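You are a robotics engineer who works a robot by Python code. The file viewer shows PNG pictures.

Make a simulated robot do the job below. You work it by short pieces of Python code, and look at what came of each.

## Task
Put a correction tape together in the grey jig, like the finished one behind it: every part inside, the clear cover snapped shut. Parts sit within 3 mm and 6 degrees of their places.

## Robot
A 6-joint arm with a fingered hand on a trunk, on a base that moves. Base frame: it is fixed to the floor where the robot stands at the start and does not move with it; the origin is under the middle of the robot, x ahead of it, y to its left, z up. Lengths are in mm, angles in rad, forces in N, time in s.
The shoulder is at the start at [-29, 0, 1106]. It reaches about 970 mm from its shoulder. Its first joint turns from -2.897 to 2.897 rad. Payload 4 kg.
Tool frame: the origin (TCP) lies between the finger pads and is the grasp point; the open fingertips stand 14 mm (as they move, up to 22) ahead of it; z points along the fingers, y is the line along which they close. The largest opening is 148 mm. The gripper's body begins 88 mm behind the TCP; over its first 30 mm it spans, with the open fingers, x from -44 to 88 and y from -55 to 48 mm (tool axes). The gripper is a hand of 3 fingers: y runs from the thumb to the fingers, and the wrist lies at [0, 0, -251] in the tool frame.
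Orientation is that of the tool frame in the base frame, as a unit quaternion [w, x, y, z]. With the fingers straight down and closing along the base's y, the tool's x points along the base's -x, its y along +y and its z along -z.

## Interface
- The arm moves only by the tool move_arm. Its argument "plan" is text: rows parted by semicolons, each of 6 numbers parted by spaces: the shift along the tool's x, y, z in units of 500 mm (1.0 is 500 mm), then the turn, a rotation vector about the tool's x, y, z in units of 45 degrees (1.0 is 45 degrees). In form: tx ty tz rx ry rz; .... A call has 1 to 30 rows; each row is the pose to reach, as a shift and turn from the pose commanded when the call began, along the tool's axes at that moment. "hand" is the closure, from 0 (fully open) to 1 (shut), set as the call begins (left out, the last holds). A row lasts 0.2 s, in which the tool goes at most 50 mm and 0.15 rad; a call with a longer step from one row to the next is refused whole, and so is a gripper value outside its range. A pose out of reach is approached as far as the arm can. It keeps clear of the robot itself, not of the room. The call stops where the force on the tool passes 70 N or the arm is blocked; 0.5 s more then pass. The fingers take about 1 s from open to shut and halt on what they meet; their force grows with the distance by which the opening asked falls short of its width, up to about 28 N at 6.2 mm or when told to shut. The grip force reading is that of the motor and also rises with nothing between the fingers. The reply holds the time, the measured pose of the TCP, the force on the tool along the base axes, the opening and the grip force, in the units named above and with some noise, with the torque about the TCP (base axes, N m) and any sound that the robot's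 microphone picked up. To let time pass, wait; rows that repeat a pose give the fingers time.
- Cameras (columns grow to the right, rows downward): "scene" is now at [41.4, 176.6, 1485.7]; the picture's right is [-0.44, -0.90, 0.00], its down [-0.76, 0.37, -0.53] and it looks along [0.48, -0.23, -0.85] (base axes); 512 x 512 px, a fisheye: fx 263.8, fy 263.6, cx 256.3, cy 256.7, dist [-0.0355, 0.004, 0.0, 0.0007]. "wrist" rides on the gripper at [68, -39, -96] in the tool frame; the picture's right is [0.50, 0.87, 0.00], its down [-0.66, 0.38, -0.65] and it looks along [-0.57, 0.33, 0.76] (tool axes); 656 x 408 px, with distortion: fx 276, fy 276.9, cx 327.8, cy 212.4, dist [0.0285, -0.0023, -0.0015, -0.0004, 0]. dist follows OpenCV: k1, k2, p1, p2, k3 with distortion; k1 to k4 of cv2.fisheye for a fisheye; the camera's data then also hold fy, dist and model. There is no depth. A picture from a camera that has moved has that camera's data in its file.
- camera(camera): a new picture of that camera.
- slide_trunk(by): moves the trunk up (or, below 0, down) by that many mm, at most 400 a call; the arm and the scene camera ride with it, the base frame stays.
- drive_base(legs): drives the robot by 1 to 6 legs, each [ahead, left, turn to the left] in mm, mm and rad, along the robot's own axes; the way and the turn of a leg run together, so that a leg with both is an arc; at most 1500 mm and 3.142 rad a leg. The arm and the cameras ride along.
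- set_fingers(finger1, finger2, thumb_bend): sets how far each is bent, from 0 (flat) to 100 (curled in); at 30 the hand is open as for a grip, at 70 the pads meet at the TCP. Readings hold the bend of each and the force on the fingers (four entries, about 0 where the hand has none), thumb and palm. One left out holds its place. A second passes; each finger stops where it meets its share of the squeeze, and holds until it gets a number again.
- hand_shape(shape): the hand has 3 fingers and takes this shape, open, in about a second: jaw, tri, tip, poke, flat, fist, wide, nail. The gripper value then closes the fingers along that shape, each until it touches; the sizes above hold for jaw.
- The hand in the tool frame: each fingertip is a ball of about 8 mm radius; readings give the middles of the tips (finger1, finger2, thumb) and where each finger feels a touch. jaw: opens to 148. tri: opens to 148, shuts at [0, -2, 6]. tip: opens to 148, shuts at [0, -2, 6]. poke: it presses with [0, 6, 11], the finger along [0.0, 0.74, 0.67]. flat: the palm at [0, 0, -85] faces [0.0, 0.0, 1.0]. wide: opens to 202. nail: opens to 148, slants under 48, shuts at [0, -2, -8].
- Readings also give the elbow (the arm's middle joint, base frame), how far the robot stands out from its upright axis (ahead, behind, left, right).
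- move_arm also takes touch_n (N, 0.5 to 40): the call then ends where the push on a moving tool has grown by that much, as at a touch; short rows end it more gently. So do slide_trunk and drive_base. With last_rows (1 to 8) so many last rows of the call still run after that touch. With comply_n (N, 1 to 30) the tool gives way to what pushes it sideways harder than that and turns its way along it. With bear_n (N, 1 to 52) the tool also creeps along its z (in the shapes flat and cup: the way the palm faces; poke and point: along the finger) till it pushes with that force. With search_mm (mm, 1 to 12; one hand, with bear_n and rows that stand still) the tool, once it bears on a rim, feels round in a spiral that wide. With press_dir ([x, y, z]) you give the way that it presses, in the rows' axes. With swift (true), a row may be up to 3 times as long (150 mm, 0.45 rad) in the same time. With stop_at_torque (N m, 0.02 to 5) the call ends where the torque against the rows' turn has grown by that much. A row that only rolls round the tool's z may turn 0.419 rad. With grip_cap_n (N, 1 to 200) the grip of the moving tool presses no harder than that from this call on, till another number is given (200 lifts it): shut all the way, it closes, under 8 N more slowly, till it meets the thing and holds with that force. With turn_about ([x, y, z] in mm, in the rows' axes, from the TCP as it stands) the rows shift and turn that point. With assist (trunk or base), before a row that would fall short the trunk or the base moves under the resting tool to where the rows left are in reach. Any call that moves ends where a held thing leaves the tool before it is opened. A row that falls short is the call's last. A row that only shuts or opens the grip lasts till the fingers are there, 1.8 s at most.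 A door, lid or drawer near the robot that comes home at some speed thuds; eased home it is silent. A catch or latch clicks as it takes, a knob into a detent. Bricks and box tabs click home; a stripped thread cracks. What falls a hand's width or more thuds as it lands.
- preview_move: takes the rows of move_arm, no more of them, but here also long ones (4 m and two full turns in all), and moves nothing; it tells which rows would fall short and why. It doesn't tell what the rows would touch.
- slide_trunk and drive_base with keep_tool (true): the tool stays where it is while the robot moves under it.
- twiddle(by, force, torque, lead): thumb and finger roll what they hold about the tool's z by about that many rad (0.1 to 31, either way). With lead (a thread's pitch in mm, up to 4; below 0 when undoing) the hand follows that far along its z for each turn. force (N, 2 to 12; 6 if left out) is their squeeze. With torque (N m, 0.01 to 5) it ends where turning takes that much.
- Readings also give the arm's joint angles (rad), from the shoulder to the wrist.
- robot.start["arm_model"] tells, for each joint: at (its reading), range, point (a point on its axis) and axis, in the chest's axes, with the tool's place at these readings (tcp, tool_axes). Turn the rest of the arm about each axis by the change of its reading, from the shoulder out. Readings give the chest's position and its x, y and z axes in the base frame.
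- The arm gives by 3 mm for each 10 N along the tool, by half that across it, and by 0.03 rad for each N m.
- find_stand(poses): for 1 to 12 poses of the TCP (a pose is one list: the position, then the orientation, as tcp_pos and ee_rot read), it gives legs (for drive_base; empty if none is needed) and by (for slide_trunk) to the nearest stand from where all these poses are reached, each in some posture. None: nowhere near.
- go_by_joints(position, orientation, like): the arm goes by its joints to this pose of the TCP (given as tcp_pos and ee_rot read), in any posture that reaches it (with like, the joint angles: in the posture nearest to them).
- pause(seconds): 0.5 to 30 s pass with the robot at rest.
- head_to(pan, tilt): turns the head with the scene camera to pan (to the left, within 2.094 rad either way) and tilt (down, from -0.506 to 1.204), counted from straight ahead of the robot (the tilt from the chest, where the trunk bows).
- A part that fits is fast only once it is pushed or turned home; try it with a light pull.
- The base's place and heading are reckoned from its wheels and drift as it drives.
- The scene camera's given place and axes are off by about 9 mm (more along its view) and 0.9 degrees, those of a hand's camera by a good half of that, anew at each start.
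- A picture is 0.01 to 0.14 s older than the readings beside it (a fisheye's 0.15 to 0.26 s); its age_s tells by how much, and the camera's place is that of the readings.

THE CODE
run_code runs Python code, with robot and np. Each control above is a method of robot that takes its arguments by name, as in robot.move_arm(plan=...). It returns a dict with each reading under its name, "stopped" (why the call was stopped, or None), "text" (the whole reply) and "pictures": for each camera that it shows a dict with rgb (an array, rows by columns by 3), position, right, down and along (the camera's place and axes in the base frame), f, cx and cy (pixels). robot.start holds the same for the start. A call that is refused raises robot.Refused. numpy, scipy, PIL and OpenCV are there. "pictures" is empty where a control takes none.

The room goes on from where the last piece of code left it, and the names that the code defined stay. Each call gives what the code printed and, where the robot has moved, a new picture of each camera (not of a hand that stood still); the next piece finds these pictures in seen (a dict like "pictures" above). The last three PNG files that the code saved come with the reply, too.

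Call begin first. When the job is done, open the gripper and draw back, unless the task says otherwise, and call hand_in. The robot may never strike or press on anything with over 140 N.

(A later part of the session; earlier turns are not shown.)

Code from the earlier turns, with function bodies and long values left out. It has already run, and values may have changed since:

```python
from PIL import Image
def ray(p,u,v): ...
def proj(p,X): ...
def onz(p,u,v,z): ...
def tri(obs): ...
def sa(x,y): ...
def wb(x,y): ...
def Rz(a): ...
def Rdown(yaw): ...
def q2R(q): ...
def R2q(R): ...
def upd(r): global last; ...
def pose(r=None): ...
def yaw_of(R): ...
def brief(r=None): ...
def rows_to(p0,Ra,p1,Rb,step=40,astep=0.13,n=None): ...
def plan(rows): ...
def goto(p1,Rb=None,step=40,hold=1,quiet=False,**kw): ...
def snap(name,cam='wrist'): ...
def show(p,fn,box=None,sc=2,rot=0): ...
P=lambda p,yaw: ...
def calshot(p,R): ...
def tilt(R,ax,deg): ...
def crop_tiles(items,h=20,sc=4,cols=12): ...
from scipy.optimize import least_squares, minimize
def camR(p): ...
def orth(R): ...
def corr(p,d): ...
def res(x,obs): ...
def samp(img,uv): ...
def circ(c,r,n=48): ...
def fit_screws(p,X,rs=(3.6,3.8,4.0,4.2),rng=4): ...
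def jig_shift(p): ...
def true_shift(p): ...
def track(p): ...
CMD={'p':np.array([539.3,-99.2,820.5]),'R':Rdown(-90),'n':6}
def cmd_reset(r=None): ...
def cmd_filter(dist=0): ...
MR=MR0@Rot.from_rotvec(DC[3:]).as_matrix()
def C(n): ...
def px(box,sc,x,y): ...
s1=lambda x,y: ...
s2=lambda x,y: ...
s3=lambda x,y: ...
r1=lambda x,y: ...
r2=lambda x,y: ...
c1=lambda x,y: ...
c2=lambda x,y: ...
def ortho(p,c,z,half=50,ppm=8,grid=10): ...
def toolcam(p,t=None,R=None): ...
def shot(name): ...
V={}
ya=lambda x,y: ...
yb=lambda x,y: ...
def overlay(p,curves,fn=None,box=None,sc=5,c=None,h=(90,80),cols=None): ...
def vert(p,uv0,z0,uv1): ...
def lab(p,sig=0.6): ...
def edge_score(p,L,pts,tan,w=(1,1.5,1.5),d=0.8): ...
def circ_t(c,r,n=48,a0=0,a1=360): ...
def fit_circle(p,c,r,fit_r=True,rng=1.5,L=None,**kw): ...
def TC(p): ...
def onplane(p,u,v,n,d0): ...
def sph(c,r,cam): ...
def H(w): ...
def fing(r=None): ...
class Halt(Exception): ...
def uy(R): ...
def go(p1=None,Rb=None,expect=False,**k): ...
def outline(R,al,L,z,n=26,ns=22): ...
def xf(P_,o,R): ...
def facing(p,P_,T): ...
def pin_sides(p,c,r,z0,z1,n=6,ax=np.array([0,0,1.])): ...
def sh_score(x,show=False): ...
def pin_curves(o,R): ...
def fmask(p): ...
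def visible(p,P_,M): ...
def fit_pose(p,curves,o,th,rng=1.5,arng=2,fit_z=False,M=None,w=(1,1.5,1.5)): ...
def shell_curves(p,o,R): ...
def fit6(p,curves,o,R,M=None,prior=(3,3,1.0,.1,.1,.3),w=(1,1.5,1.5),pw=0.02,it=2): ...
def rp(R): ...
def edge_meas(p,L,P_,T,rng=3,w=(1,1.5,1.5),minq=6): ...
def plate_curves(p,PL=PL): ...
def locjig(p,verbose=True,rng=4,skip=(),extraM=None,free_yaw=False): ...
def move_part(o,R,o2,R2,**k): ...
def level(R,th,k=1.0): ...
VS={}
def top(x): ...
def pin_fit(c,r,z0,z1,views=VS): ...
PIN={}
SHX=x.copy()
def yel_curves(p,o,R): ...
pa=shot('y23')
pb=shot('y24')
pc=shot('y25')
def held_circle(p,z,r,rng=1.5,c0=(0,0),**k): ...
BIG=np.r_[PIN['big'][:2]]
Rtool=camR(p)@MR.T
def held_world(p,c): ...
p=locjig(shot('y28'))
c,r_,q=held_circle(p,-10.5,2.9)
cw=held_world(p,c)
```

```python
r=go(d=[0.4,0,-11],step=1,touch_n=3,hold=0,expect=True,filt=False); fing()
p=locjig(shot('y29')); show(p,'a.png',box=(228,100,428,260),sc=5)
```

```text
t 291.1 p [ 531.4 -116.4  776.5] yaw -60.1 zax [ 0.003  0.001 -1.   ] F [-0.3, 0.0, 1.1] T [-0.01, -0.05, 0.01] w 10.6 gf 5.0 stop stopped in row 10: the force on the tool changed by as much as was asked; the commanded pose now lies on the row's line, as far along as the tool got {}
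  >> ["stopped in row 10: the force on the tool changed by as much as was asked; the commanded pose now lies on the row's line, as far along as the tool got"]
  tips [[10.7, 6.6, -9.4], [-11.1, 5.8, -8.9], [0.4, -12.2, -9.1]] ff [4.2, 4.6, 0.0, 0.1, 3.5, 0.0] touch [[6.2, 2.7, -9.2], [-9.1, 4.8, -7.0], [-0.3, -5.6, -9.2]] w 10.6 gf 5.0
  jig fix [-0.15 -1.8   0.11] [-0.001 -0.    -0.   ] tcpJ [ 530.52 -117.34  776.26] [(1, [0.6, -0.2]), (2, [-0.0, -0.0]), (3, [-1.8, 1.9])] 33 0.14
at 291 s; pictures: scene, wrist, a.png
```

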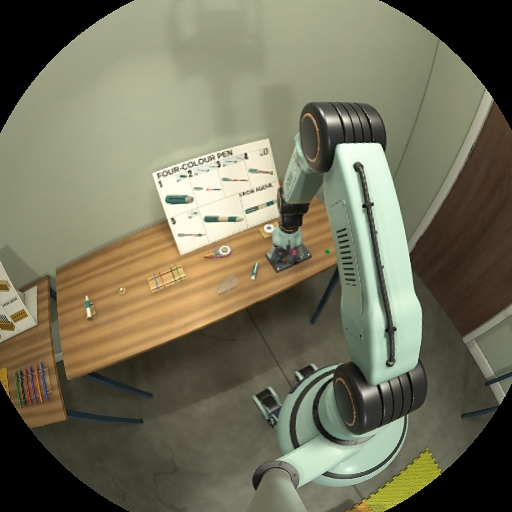

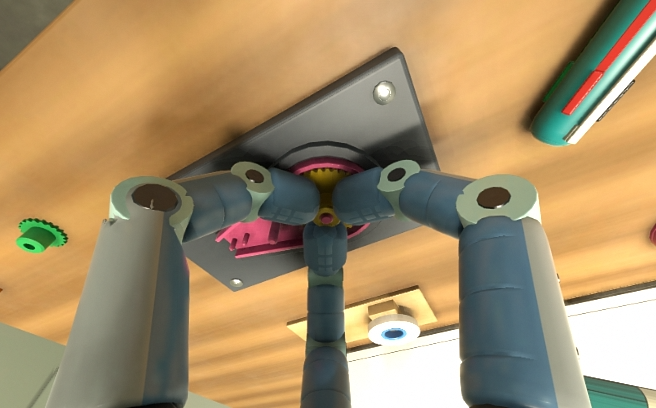

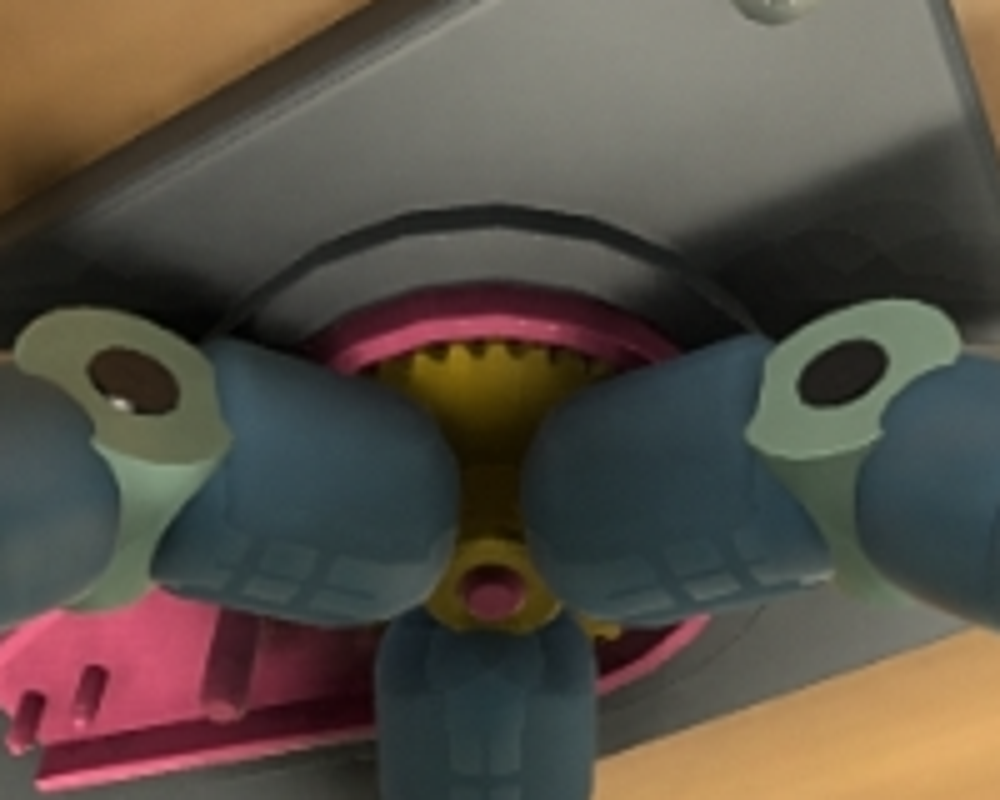

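```python
go(d=[0,0,1.8],filt=False,quiet=True)
go(hand=H(17),hold=4,filt=False); fing()
go(d=[0,0,22],step=5,quiet=True)
def inspect(tag,views=(((531,-120,808),-120),((520,-135,808),-30)),extra=lambda p:[],c=(531,-136,778),h=(95,85),sc=4,hand=0.3):
    ims=[];out=[]
    for i,(pp,yaw) in enumerate(views):
        go(pp,yaw,hand=hand,hold=3,quiet=True); p=locjig(shot(tag+str(i)),free_yaw=True); VS[tag+str(i)]=p; out.append(p)
        ims.append(overlay(p,extra(p),c=c,h=h,sc=sc))
    while len(ims)%2: ims.append(0*ims[0])
    Image.fromarray(np.vstack([np.hstack(ims[i:i+2]) for i in range(0,len(ims),2)])).save('a.png'); return out
ps=inspect('iy',extra=lambda p:[top(SHX)[0],circ([*BIG,776],18.6,60),circ([*BIG,785.2],5.4,16)],sc=5)
```

```text
t 293.4 p [ 531.3 -117.1  777.1] yaw -60.1 zax [-0.001  0.003 -1.   ] F [0.2, -0.2, 0.7] T [-0.02, 0.0, -0.01] w 16.7 gf 0.1 stop None {}
  tips [[14.8, 8.3, -8.1], [-14.6, 8.2, -8.0], [0.3, -15.8, -8.2]] ff [0.1, 0.1, 0.0, 0.0, 0.0, 0.0] touch None w 16.7 gf 0.1
  jig fix [ 0.06 -0.48 -0.33] [-0.     0.    -0.002] tcpJ [ 531.62 -120.47  807.77] [(0, [-0.2, -0.2]), (1, [0.4, -0.2]), (2, [-0.4, 0.0]), (3, [0.0, 0.1])] 45 0.14
  jig fix [ 0.2  -1.15 -0.06] [-0.001  0.     0.002] tcpJ [ 520.09 -135.54  808.11] [(0, [-0.0, -0.2]), (2, [0.1, 0.2])] 39 0.16
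at 301 s; pictures: scene, wrist, a.png
```

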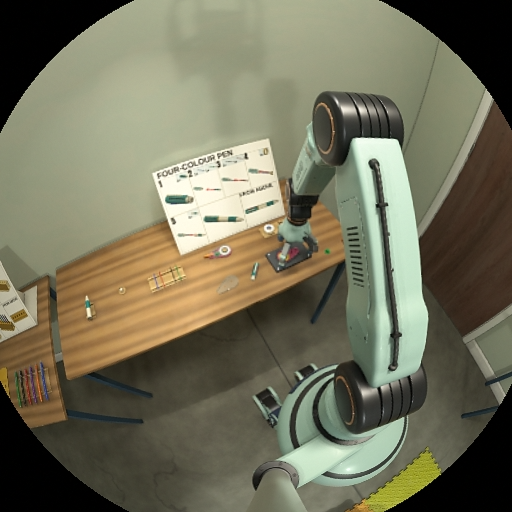

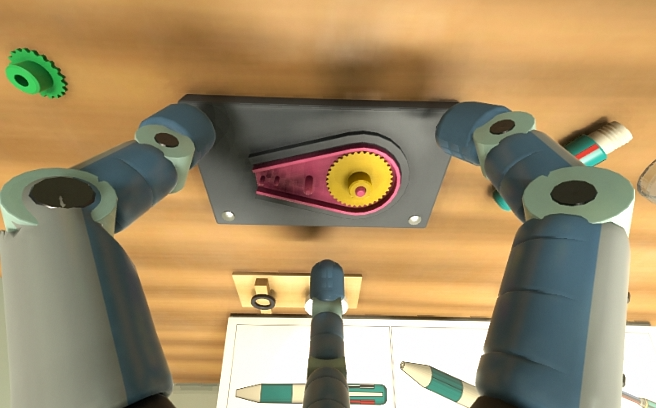

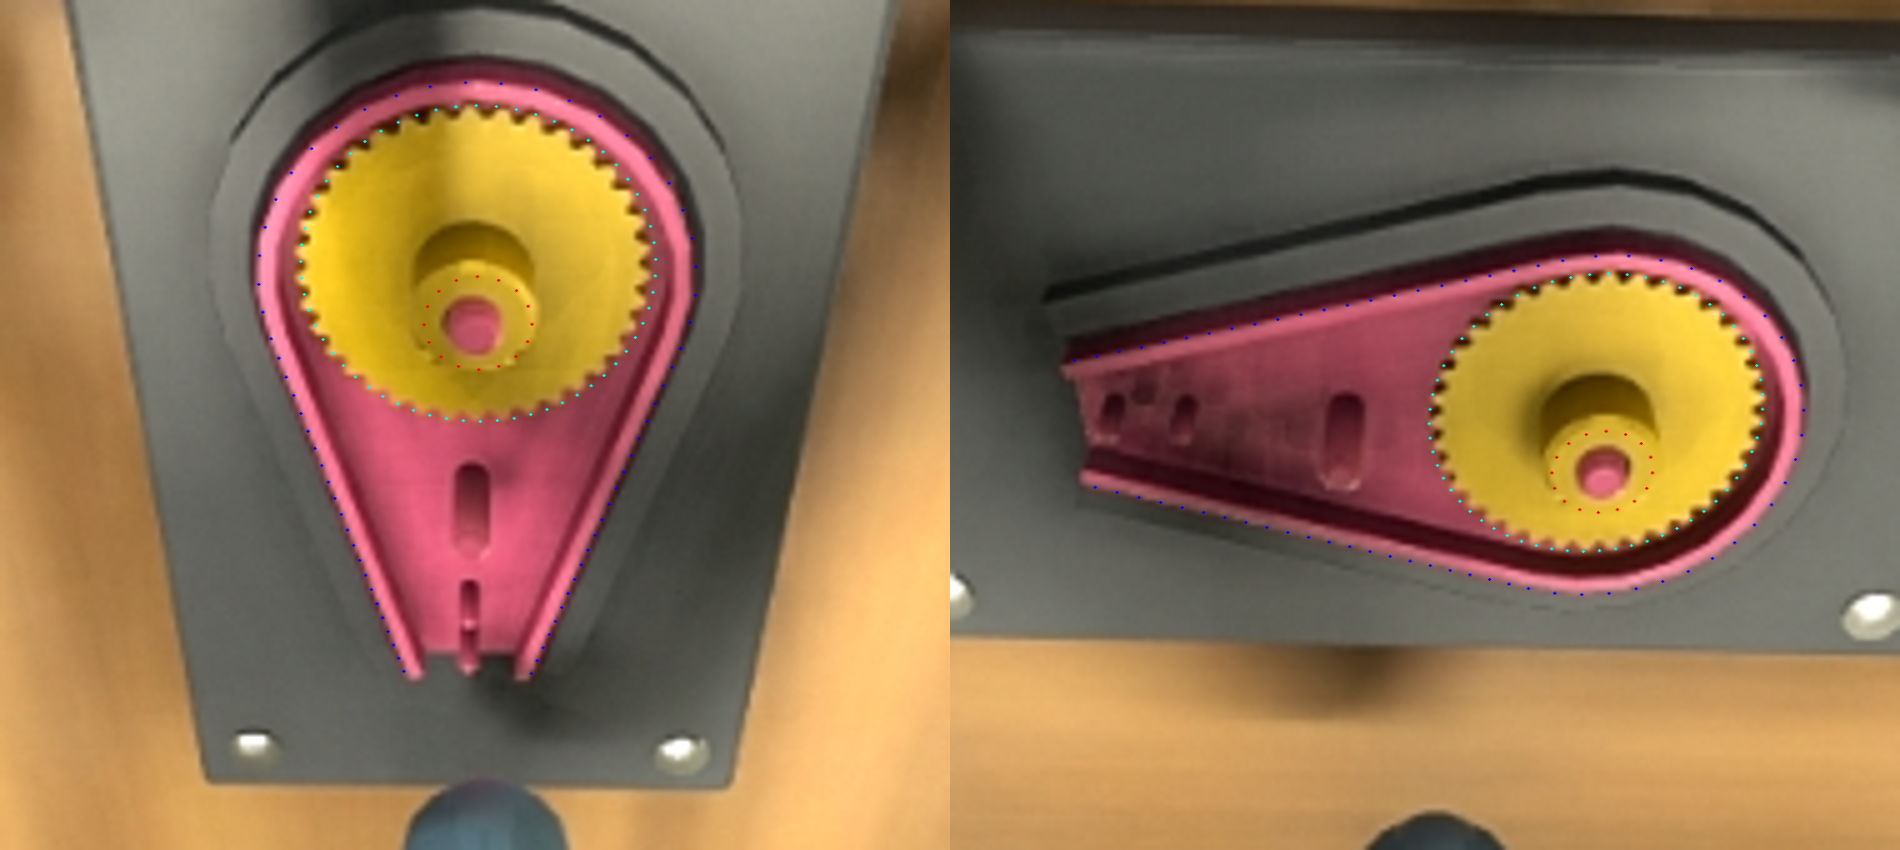

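```python
def refit_shell(ps,x0=None,fitz=False):
    x=(SHX if x0 is None else x0).copy(); Lz=[lab(p) for p in ps]; Ms=[fmask(p) for p in ps]
    idx=[0,1,2,3] if fitz else [0,1,2]
    def full(y): z=x.copy(); z[idx]=y; return z
    for rep in range(3):
        data=[]
        for p,L,M in zip(ps,Lz,Ms):
            P_,T=top(x); fc=facing(p,P_,T)
            uv1,nr,ok1=edge_meas(p,L,P_,T,rng=1.8,w=(0.1,1.5,.5)); uv2,nr,ok2=edge_meas(p,L,P_,T,rng=1.8,w=(1,0,0))
            data.append((p,np.where(fc[:,None],uv2,uv1),nr,np.where(fc,ok2,ok1)&visible(p,P_,M)))
        s_=least_squares(lambda y:np.r_[np.concatenate([np.einsum('ij,ij->i',proj(p,top(full(y))[0])-uv,nr)[ok] for p,uv,nr,ok in data]),(y[:3]-SHX[:3])*.3],x[idx],loss='soft_l1',f_scale=.3); x=full(s_.x)
    print('  shell',np.round(x[:4],2),'%.2f'%np.std(s_.fun),len(s_.fun)); return x
def spos(s,x=None):
    x=SHX if x is None else x; return (np.r_[x[:2],0]+Rz(x[2])@[s,0,0])[:2]
SB,SM,SP1,SP2=-0.1,27.75,45.6,53.5
SHX=refit_shell(ps)
gc=onz(ps[1],21,80,771.8); print(gc)
go([gc[0],gc[1],800],-60,hand=H(30),hold=4)
p=shot('g1')
c,r_,q=fit_circle(p,[gc[0],gc[1],771.8],2.35,rng=4,fit_r=False); c,r_,q=fit_circle(p,c,2.35,rng=.4); print(c,r_,q)
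overlay(p,[circ(c,r_,16),circ(c,5.7,24),circ([c[0],c[1],762.6],10,40),circ([c[0],c[1],762.6],5.7,24)],'a.png',c=c,h=(45,40),sc=10)
```

```text
shell [ 530.91 -117.53  -91.61  779.55] 0.17 139
[ 481.712 -269.16   771.8  ]
t 302.7 p [ 481.4 -270.8  799.5] yaw -59.7 zax [ 0.002  0.003 -1.   ] F [-0.1, -0.4, -0.1] T [-0.01, -0.02, 0.02] w 29.8 gf 0.0 stop None {}
[ 481.179 -269.49   771.8  ] 2.341416718429508 7.006839941241773
a.png box (281, 126, 371, 206) sc 10
at 303 s; pictures: scene, wrist, a.png
```

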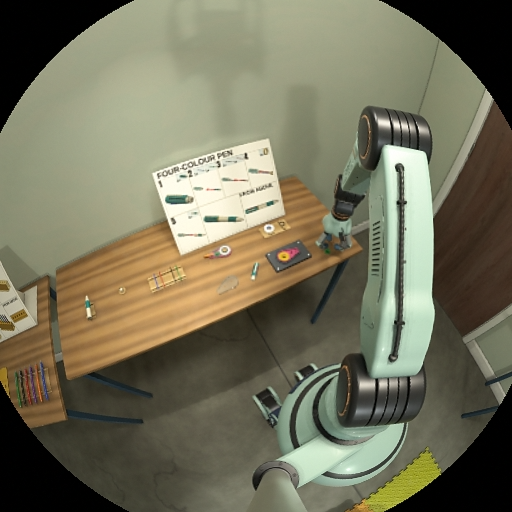

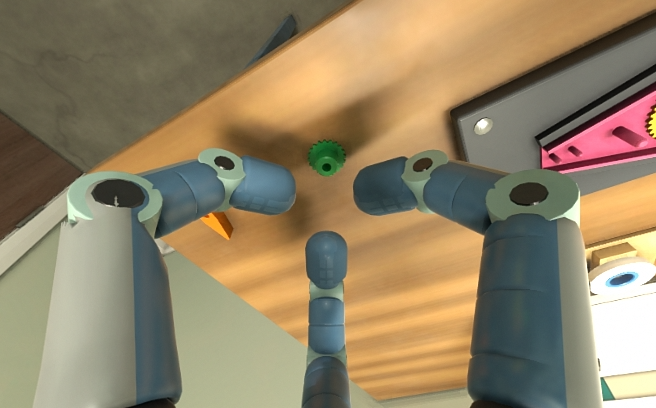

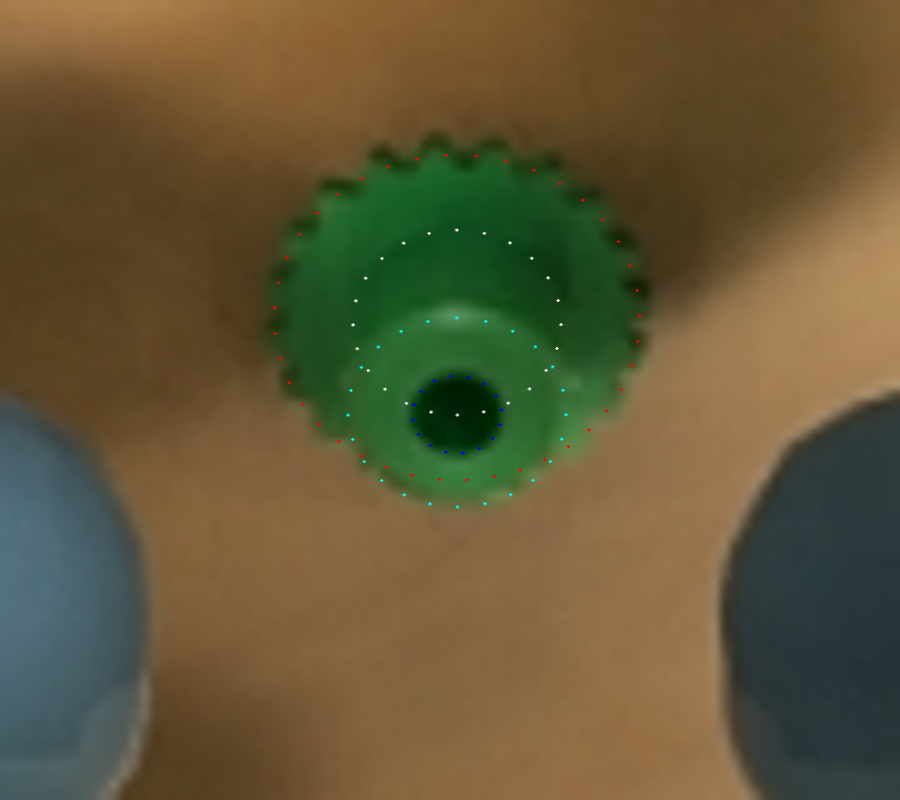

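```python
go([c[0],c[1],779],-120,hand=H(16.5),step=5,hold=3)
p=shot('g2'); c,r_,q=fit_circle(p,[c[0],c[1],771.8],2.35,rng=1.6,fit_r=False); print(c,r_,q)
go([c[0],c[1],766],step=3,hold=0,touch_n=3)
go(d=[0,0,-7],step=1,touch_n=3,hold=0,expect=True); fing()
p=shot('g3'); print(held_circle(p,-9.8,2.35))
show(p,'a.png',box=(278,160,378,250),sc=8)
```

```text
t 305.4 p [ 480.2 -268.5  778.3] yaw -120.0 zax [ 0.  0. -1.] F [0.2, -0.8, 1.0] T [0.01, -0.03, -0.03] w 15.9 gf 0.2 stop None {}
[ 481.431 -269.533  771.8  ] 2.35 5.698302979489866
t 306.8 p [ 481.5 -269.6  764.5] yaw -120.0 zax [ 0.  0. -1.] F [0.6, 0.4, -1.3] T [0.0, -0.02, 0.03] w 15.9 gf 0.1 stop None {}
t 308.7 p [ 481.8 -269.8  760.6] yaw -120.0 zax [ 0.  0. -1.] F [0.7, -1.0, 2.1] T [0.0, -0.01, 0.01] w 16.1 gf 0.2 stop None {}
  tips [[13.8, 7.8, -7.9], [-14.5, 7.6, -7.7], [-0.5, -16.0, -7.7]] ff [0.7, 1.1, 0.0, 0.1, 1.4, 0.1] touch [[13.4, 8.0, 0.3], [-12.9, 8.1, 0.0], [0.0, -15.9, 1.2]] w 16.1 gf 0.2
(array([-1.485,  0.339, -9.8  ]), np.float64(2.342891320657519), np.float64(6.051828243148208))
at 309 s; pictures: scene, wrist, a.png
```

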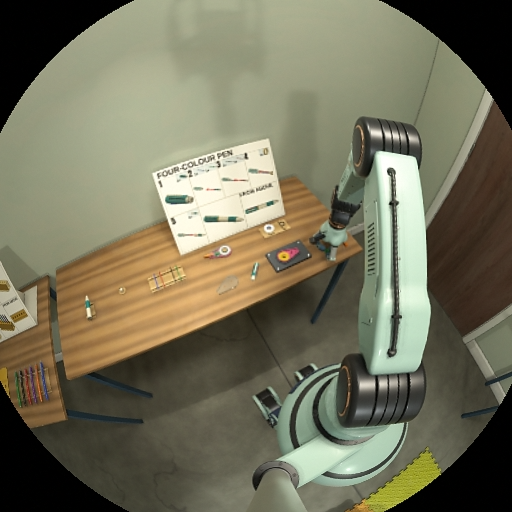

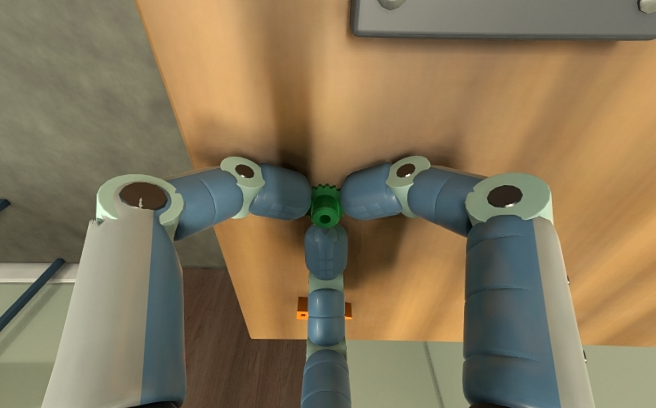

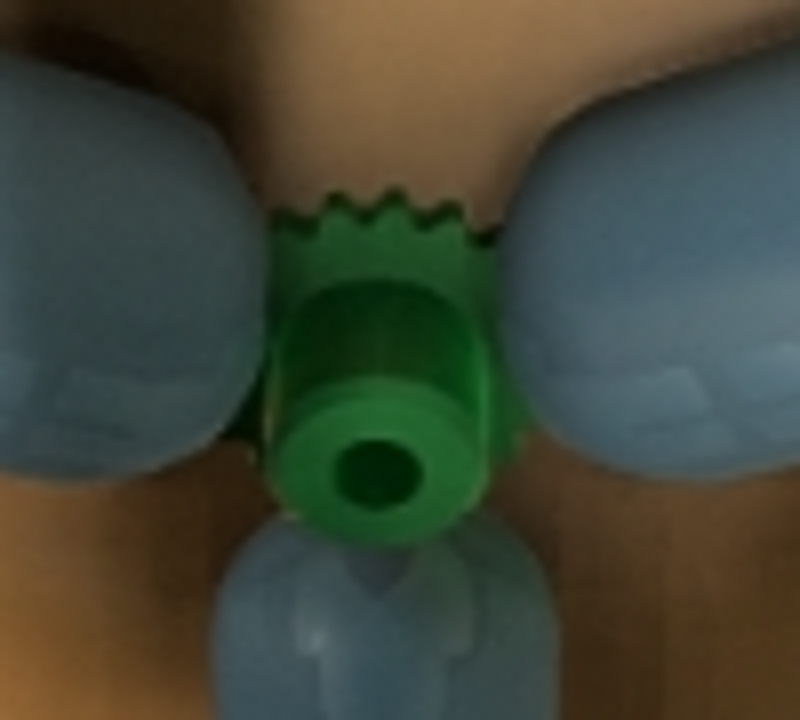

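```python
go(d=[0,0,2.2],filt=False); fing()
p=shot('g4'); print(held_circle(p,-10.5,2.35))
go(hand=1.0,grip_cap_n=5,hold=8,filt=False); fing()
pa=shot('g5')
go(d=[0,0,4],step=2,filt=False); fing()
pb=shot('g6')
upd(robot.pause(seconds=5)); fing()
pc=shot('g7')
for q_ in (pa,pb,pc): print(held_circle(q_,-10.5,2.35))
Image.fromarray(np.vstack([np.hstack([overlay(p_,[],box=(278,160,378,250),sc=6) for p_ in pp]) for pp in((p,pa),(pb,pc))])).save('a.png')
```

```text
t 309.6 p [ 481.4 -269.3  760.5] yaw -120.0 zax [ 0.  0. -1.] F [0.5, -1.1, -0.6] T [-0.03, -0.01, 0.01] w 16.0 gf 0.1 stop None {}
  tips [[13.8, 7.8, -7.9], [-13.5, 8.8, -6.7], [-0.5, -16.0, -7.7]] ff [0.1, 0.1, 0.0, 0.0, 0.1, 0.0] touch None w 16.0 gf 0.1
(array([ -0.261,  -0.178, -10.5  ]), np.float64(2.327255615812976), np.float64(6.214747148571102))
t 311.9 p [ 481.5 -269.3  760.5] yaw -120.0 zax [ 0.  0. -1.] F [0.3, 0.3, 0.3] T [0.01, 0.04, 0.02] w 12.3 gf 5.2 stop None {}
  tips [[13.0, 7.2, -8.0], [-12.7, 6.9, -8.3], [0.6, -13.9, -7.3]] ff [5.1, 4.8, 0.0, 0.1, 5.1, 0.0] touch [[8.2, 5.0, -1.4], [-7.8, 5.3, -0.7], [0.4, -8.7, -0.9]] w 12.3 gf 5.2
t 312.8 p [ 482.5 -271.1  763.4] yaw -120.0 zax [ 0.  0. -1.] F [1.2, 0.5, 0.9] T [0.0, 0.04, -0.02] w 12.3 gf 5.2 stop None {}
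  tips [[13.0, 7.2, -8.0], [-12.7, 6.9, -8.3], [0.6, -13.9, -7.3]] ff [5.1, 4.9, 0.0, 0.0, 5.1, 0.1] touch [[8.1, 5.0, -0.9], [-7.6, 4.8, -0.7], [-0.4, -8.2, -0.5]] w 12.3 gf 5.2
  tips [[13.0, 7.2, -8.0], [-12.7, 6.9, -8.3], [0.6, -13.9, -7.3]] ff [5.2, 4.9, 0.0, 0.0, 5.1, 0.0] touch [[8.4, 6.1, -1.7], [-7.0, 4.6, -0.2], [0.3, -8.8, -1.0]] w 12.3 gf 4.9
(array([ -0.592,   0.694, -10.5  ]), np.float64(2.3604744370196986), np.float64(6.1020437939474705))
(array([ -0.595,   0.689, -10.5  ]), np.float64(2.3581817195594708), np.float64(5.877066699721194))
(array([ -0.6  ,   0.687, -10.5  ]), np.float64(2.3722441249743205), np.float64(6.0884442276429835))
at 318 s; pictures: scene, wrist, a.png
```

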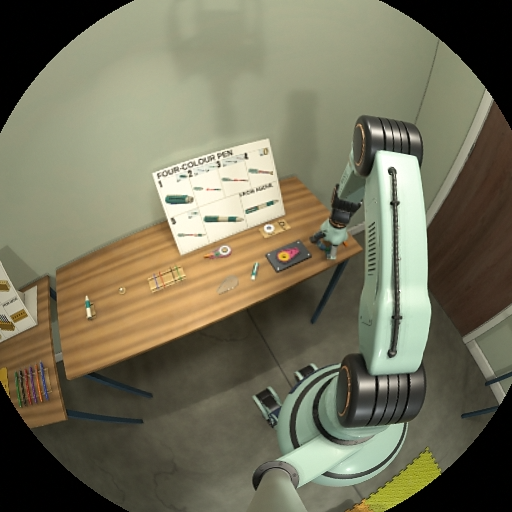

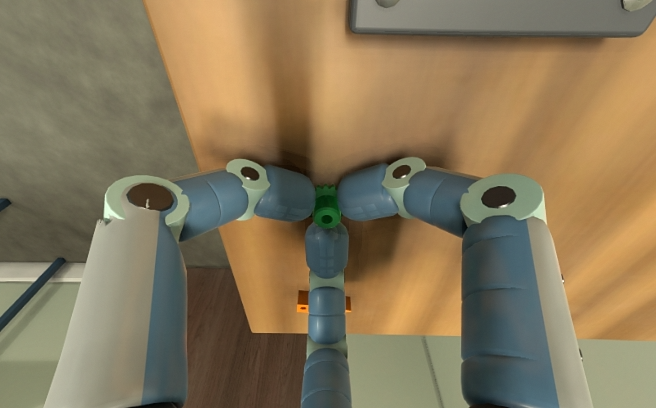

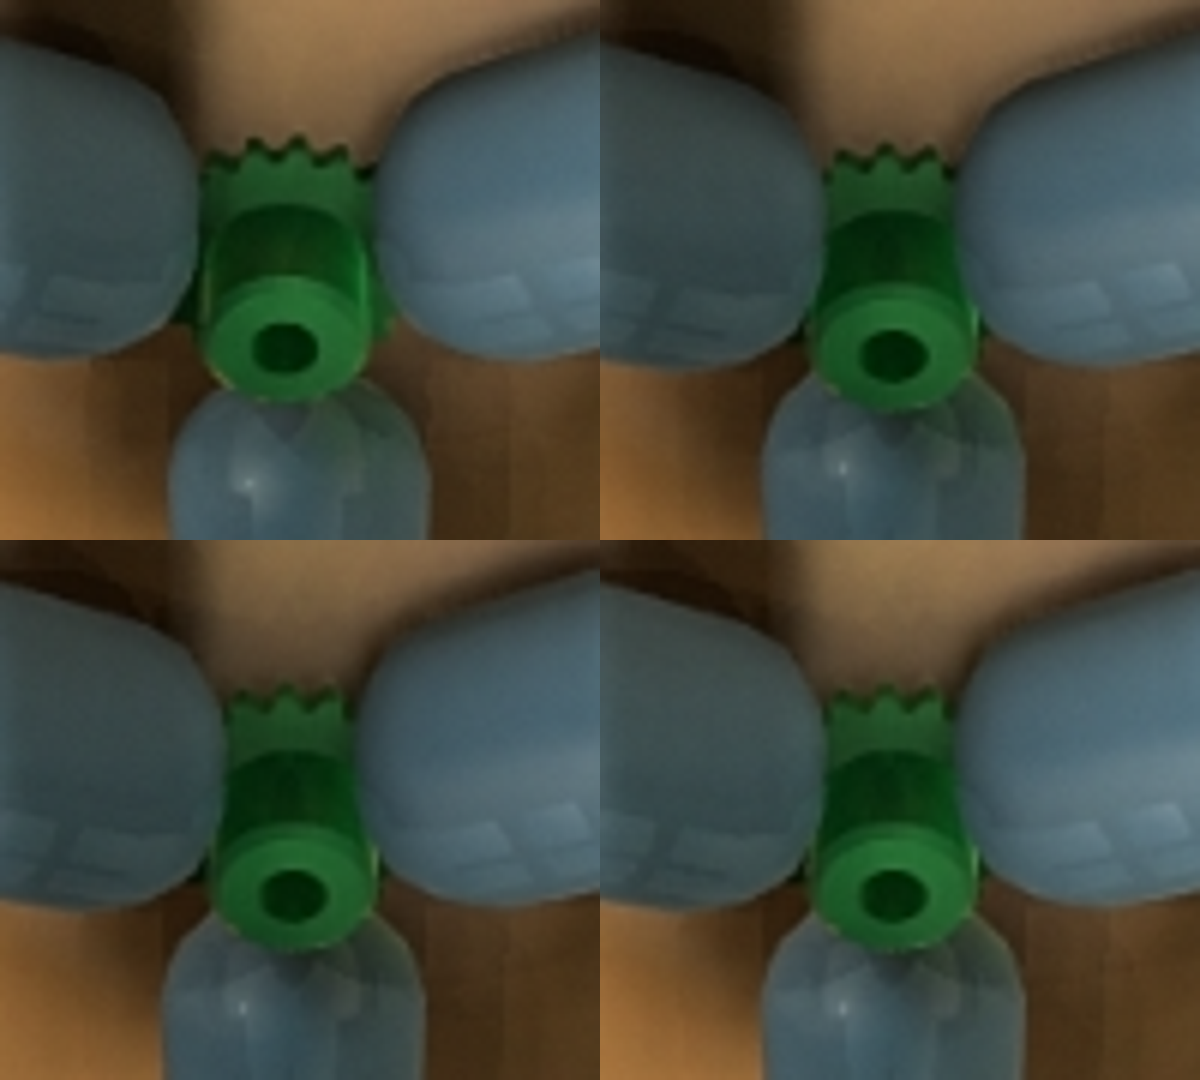

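```python
def align(tag,getc,target,z=None,tol=0.3,n=4,gain=0.8):
    for k in range(n):
        p=locjig(shot(tag),verbose=False); c=getc(p); cw=held_world(p,c); e=target(p)-cw[:2]; print('  c',np.round(c,2),'cw',np.round(cw,2),'err',np.round(e,2),'fix',np.round(p['dx'][:3],2))
        if np.linalg.norm(e)<tol or k==n-1: break
        g=1 if np.linalg.norm(e)>1.2 else gain
        go(d=[*(g*e),0],filt=False,quiet=True,hold=2)
    return p,cw
CMD['p'][2]=764.3
go(d=[0,0,22],step=6,hold=0,quiet=True)
go([505,-215,794],n=6,hold=0,quiet=True)
M_=spos(SM)
go([M_[0],M_[1]+0.5,794],n=7,quiet=True)
go(d=[0,0,-3.5],step=2); fing()
p,cw=align('g8',lambda p:held_circle(p,-11.1,2.35)[0],lambda p:spos(SM))
overlay(p,[top(SHX)[0],circ(cw,2.35,16),circ(cw-[0,0,9.2],10.3,40),circ([*spos(SM),787.5],1.6,12)],'a.png',box=(228,100,428,260),sc=5)
```

```text
t 323.0 p [ 530.4 -144.7  791.3] yaw -120.0 zax [ 0.  0. -1.] F [0.1, -0.4, -0.6] T [-0.02, 0.0, 0.0] w 11.3 gf 5.1 stop None {}
  tips [[13.0, 7.2, -8.0], [-11.5, 8.1, -8.2], [0.6, -13.9, -7.3]] ff [5.3, 4.6, 0.1, 0.1, 4.3, 0.0] touch [[8.0, 4.8, -1.1], [-7.6, 4.5, -1.4], [1.1, -9.2, -1.4]] w 11.3 gf 5.1
  c [ -0.05   0.41 -11.1 ] cw [ 530.23 -144.81  802.26] err [-0.09 -0.46] fix [-0.06 -0.02  0.28]
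  c [ -0.05   0.41 -11.1 ] cw [ 530.24 -144.77  802.31] err [-0.1  -0.49] fix [-0.01  0.22  0.34]
  c [ -0.04   0.41 -11.1 ] cw [ 530.62 -146.16  802.26] err [-0.48  0.9 ] fix [ 0.12 -0.36  0.88]
  c [ -0.05   0.42 -11.1 ] cw [ 530.64 -146.08  802.27] err [-0.51  0.82] fix [ 0.37 -0.74  0.88]
a.png box (228, 100, 428, 260) sc 5
at 325 s; pictures: scene, wrist, a.png
```

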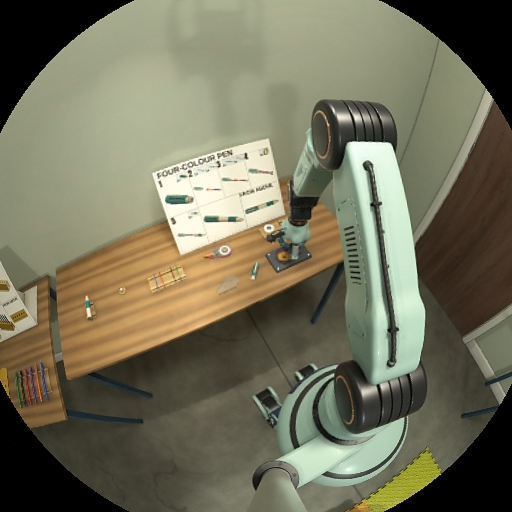

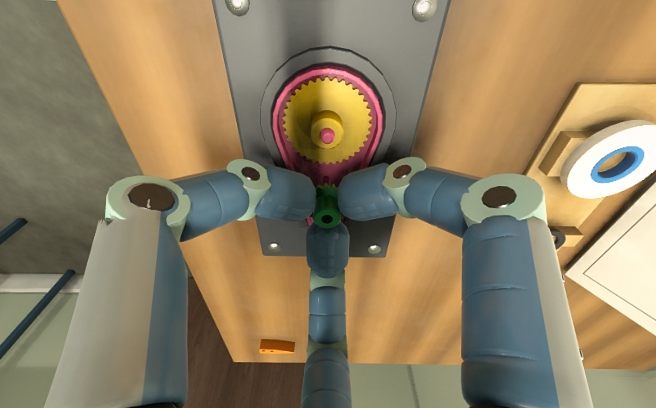

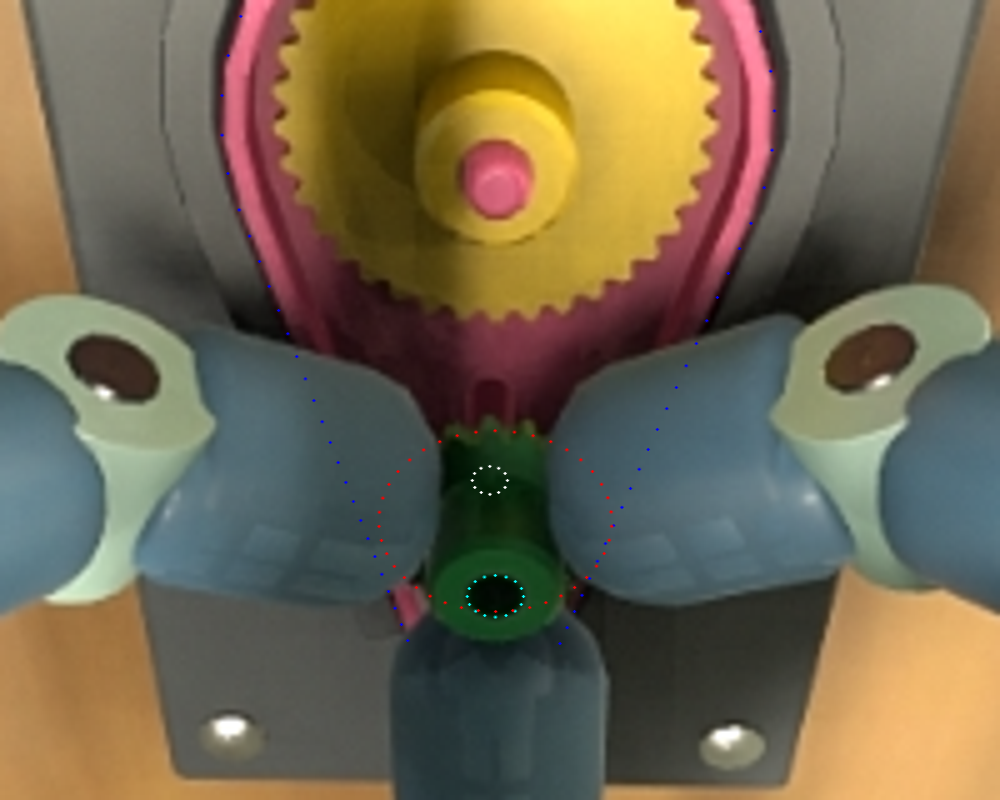

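```python
go(d=[0,0,-2.3],step=1,filt=False,touch_n=2.5)
p,cw=align('g9',lambda p:held_circle(p,-11.1,2.35)[0],lambda p:spos(SM),n=1)
e=spos(SM)-cw[:2]
r=go(d=[*(0.5*e),-6],step=.7,touch_n=2.5,hold=0,expect=True,filt=False); fing()
p,cw=align('g10',lambda p:held_circle(p,-11.1,2.35)[0],lambda p:spos(SM),n=1)
overlay(p,[top(SHX)[0],circ(cw,2.35,16),circ(cw-[0,0,9.2],10.3,40)],'a.png',box=(228,100,428,260),sc=5)
```

```text
t 326.1 p [ 529.9 -145.6  787.5] yaw -120.0 zax [ 0.  0. -1.] F [-0.1, 0.5, -0.1] T [-0.01, 0.01, -0.01] w 11.3 gf 5.1 stop None {}
  c [ -0.05   0.41 -11.1 ] cw [ 529.8  -145.54  800.07] err [0.34 0.28] fix [-0.12 -0.56  0.44]
t 328.2 p [ 531.2 -144.9  782.4] yaw -120.0 zax [ 0.  0. -1.] F [0.7, -0.1, -0.5] T [-0.02, 0.0, 0.01] w 11.3 gf 5.4 stop None {}
  tips [[13.0, 7.2, -8.0], [-11.5, 8.1, -8.2], [0.6, -13.9, -7.3]] ff [5.3, 4.6, 0.0, 0.0, 4.4, 0.0] touch [[7.6, 5.0, -0.8], [-7.9, 4.9, -0.9], [0.8, -9.4, -0.7]] w 11.3 gf 5.4
  c [ -0.05   0.41 -11.1 ] cw [ 530.52 -144.9   793.94] err [-0.38 -0.36] fix [0.07 0.11 0.31]
a.png box (228, 100, 428, 260) sc 5
at 328 s; pictures: scene, wrist, a.png
```

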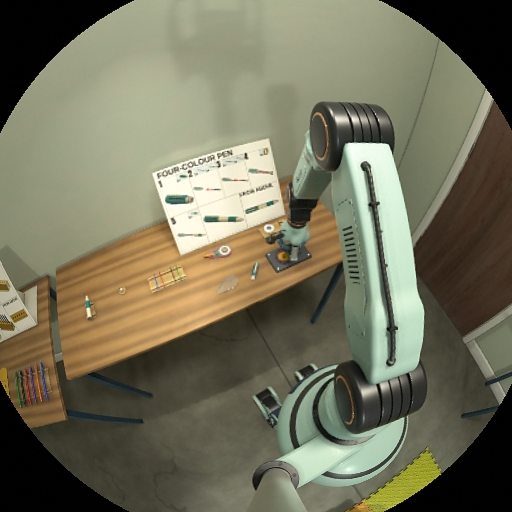

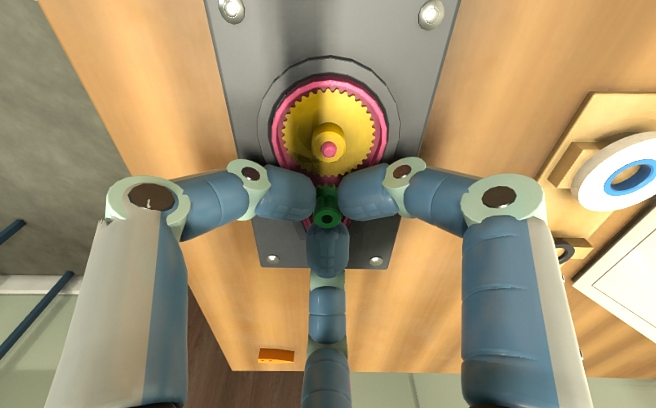

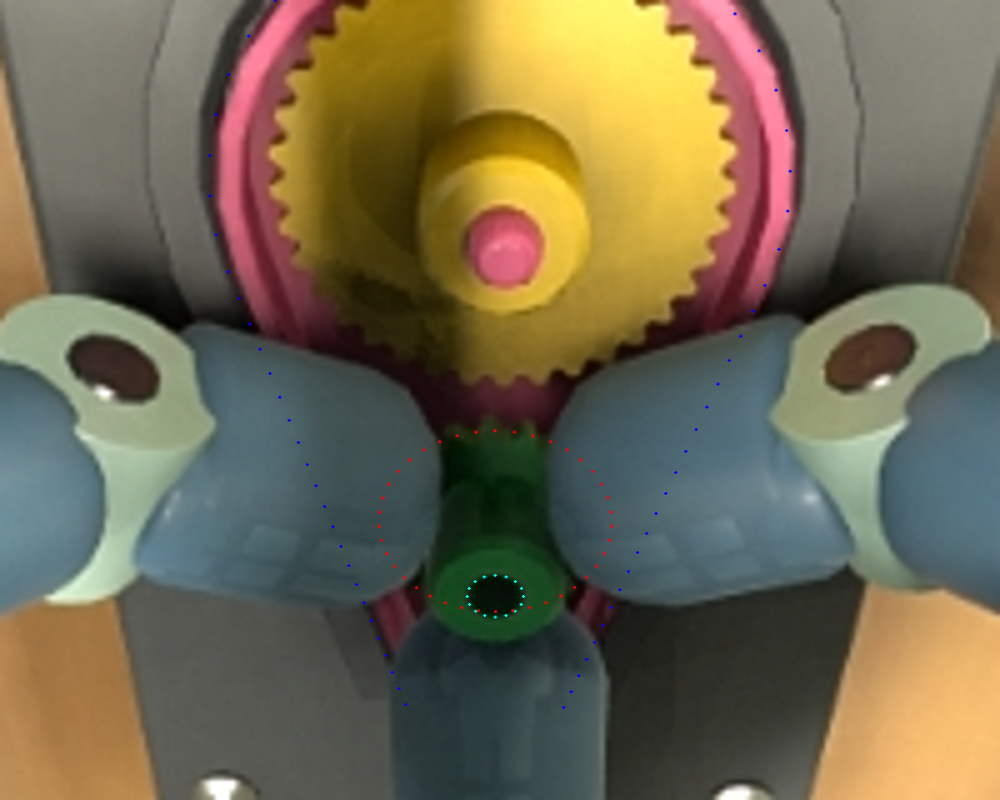

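```python
r=go(d=[-0.3,0,-1.8],step=.7,touch_n=2.5,hold=0,expect=True,filt=False); fing()
go(hand=H(19),hold=4,filt=False); fing()
go(d=[0,0,24],step=5,quiet=True)
ps=inspect('ig',extra=lambda p:[circ([*spos(SM),776],10.3,30),circ([*spos(SM),785.2],5.2,16),circ([*spos(SB),776],18.6,40)],sc=5)
SHX=refit_shell(ps)
```

```text
t 329.2 p [ 530.4 -145.2  780.5] yaw -120.0 zax [ 0.  0. -1.] F [0.6, 0.1, -0.4] T [0.01, -0.01, 0.0] w 11.5 gf 5.0 stop None {}
  tips [[13.0, 7.2, -8.0], [-12.8, 7.5, -8.1], [0.6, -13.9, -7.3]] ff [4.6, 5.8, 0.0, 0.0, 4.1, 0.1] touch [[8.1, 5.5, -1.2], [-8.2, 5.0, -0.9], [-0.2, -9.4, -0.5]] w 11.5 gf 5.0
t 331.2 p [ 530.3 -145.2  780.4] yaw -120.0 zax [ 0.  0. -1.] F [0.0, -0.3, 0.4] T [-0.02, 0.06, 0.01] w 18.8 gf 0.0 stop None {}
  tips [[16.4, 9.0, -8.5], [-15.9, 8.8, -8.4], [-0.7, -17.8, -8.3]] ff [0.1, 0.0, 0.0, 0.1, 0.1, 0.0] touch None w 18.8 gf 0.0
  jig fix [-0.07 -0.22  0.57] [-0.001  0.     0.001] tcpJ [ 530.67 -120.05  808.63] [(0, [-0.1, -0.0]), (1, [0.4, -0.2]), (2, [0.1, -0.2]), (3, [-0.2, 0.2])] 44 0.17
  jig fix [ 0.   -0.94  0.03] [-0.001  0.     0.001] tcpJ [ 519.42 -136.19  808.52] [(0, [-0.0, -0.2]), (2, [0.2, 0.2])] 38 0.13
  shell [ 531.12 -118.48  -91.82  779.55] 0.15 139
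at 337 s; pictures: scene, wrist, a.png
```

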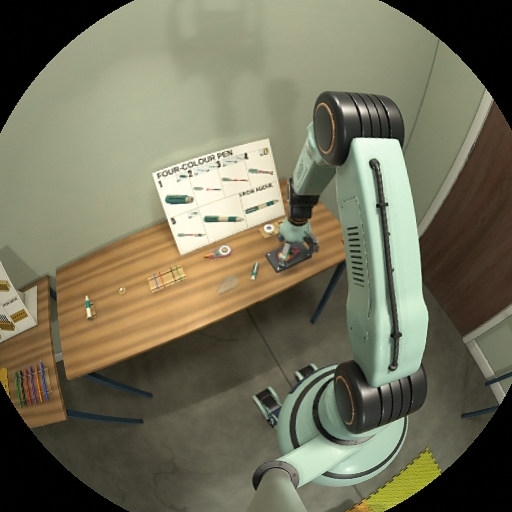

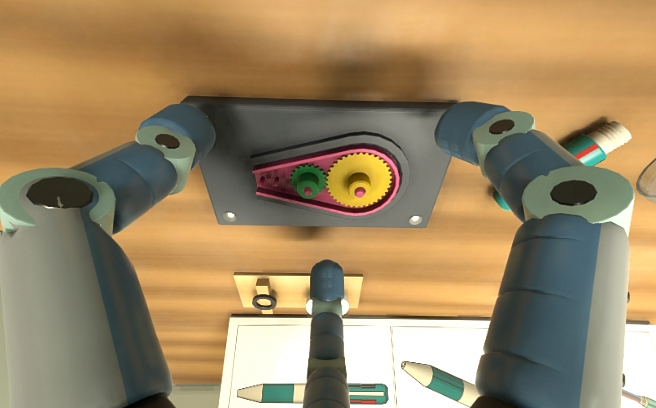

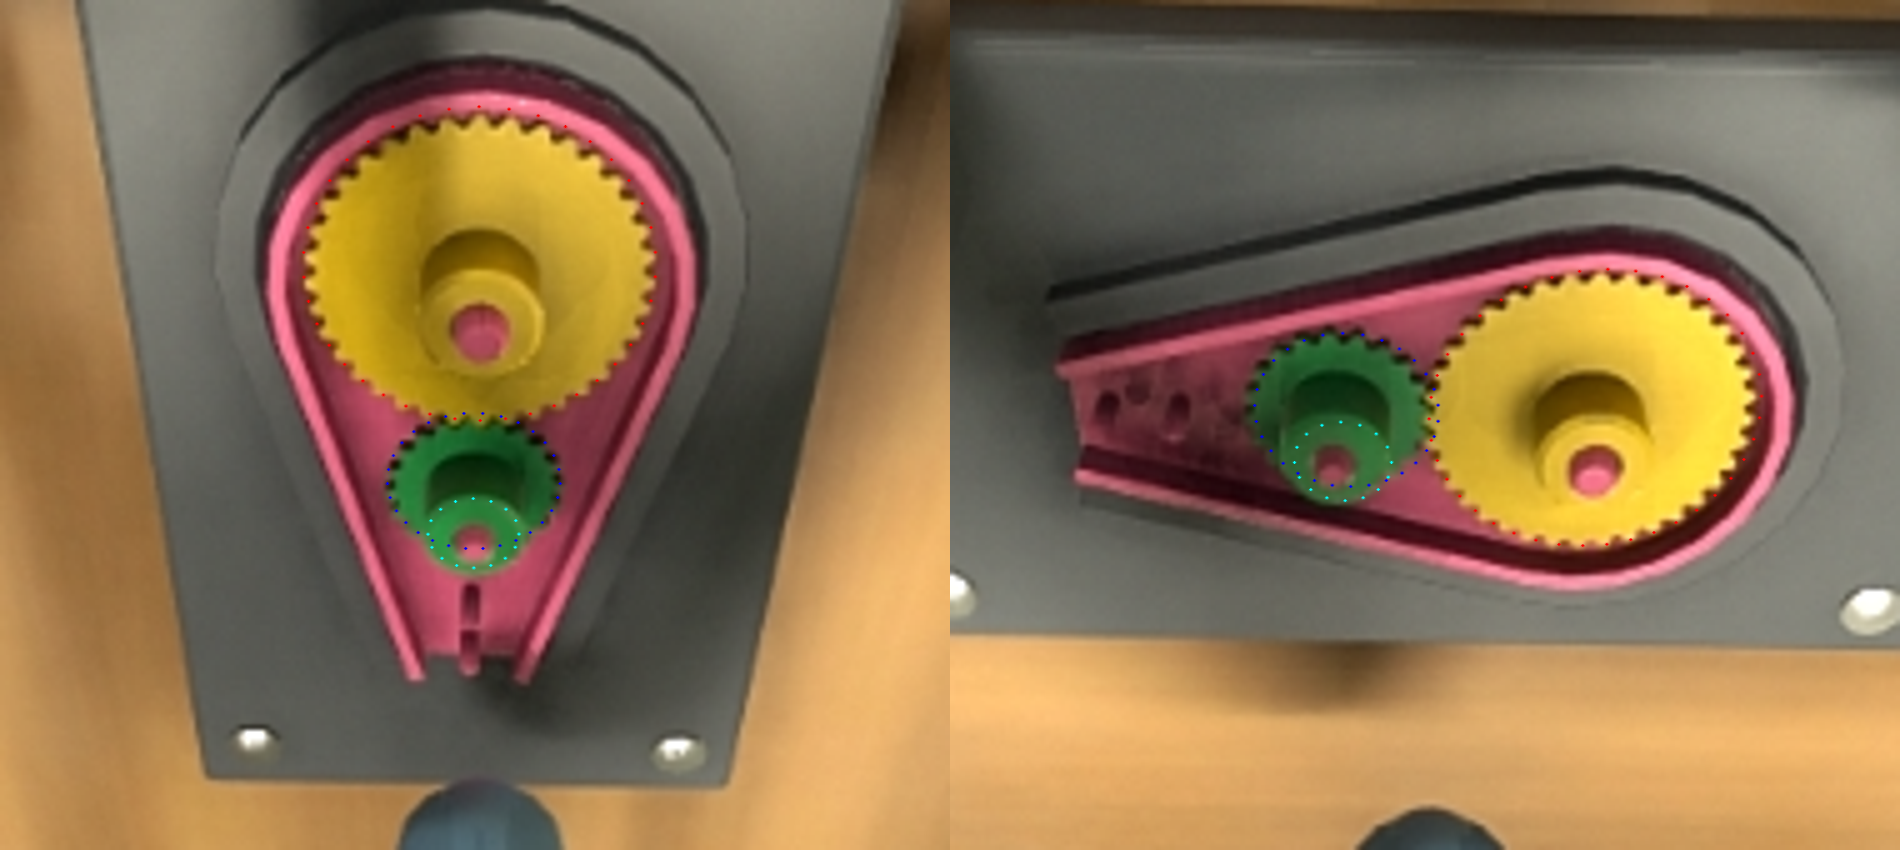

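```python
go([600,-150,812],-30,hand=H(47),quiet=True)
for i,(pp,yaw) in enumerate([((655,-165,806),30),((655,-165,806),-30),((655,-160,806),-90)]):
    go(pp,yaw,hold=3); shot('r%d'%i)
Image.fromarray(np.vstack([overlay(V['r%d'%i],[],box=(200,90,460,210),sc=4) for i in range(3)])).save('a.png')
```

```text
t 340.7 p [ 654.8 -164.7  804.9] yaw 29.9 zax [-0.001 -0.002 -1.   ] F [0.0, 0.9, 0.1] T [0.0, -0.01, 0.0] w 48.5 gf 0.1 stop None {}
t 343.2 p [ 654.2 -166.3  806. ] yaw -30.4 zax [-0.001 -0.004 -1.   ] F [0.1, 0.4, -0.3] T [0.05, 0.01, -0.03] w 48.5 gf 0.0 stop None {}
t 345.7 p [ 654.5 -159.6  806.5] yaw -90.0 zax [-0.006 -0.003 -1.   ] F [0.1, -0.3, -0.9] T [-0.02, -0.01, 0.02] w 48.5 gf 0.1 stop None {}
at 346 s; pictures: scene, wrist, a.png
```

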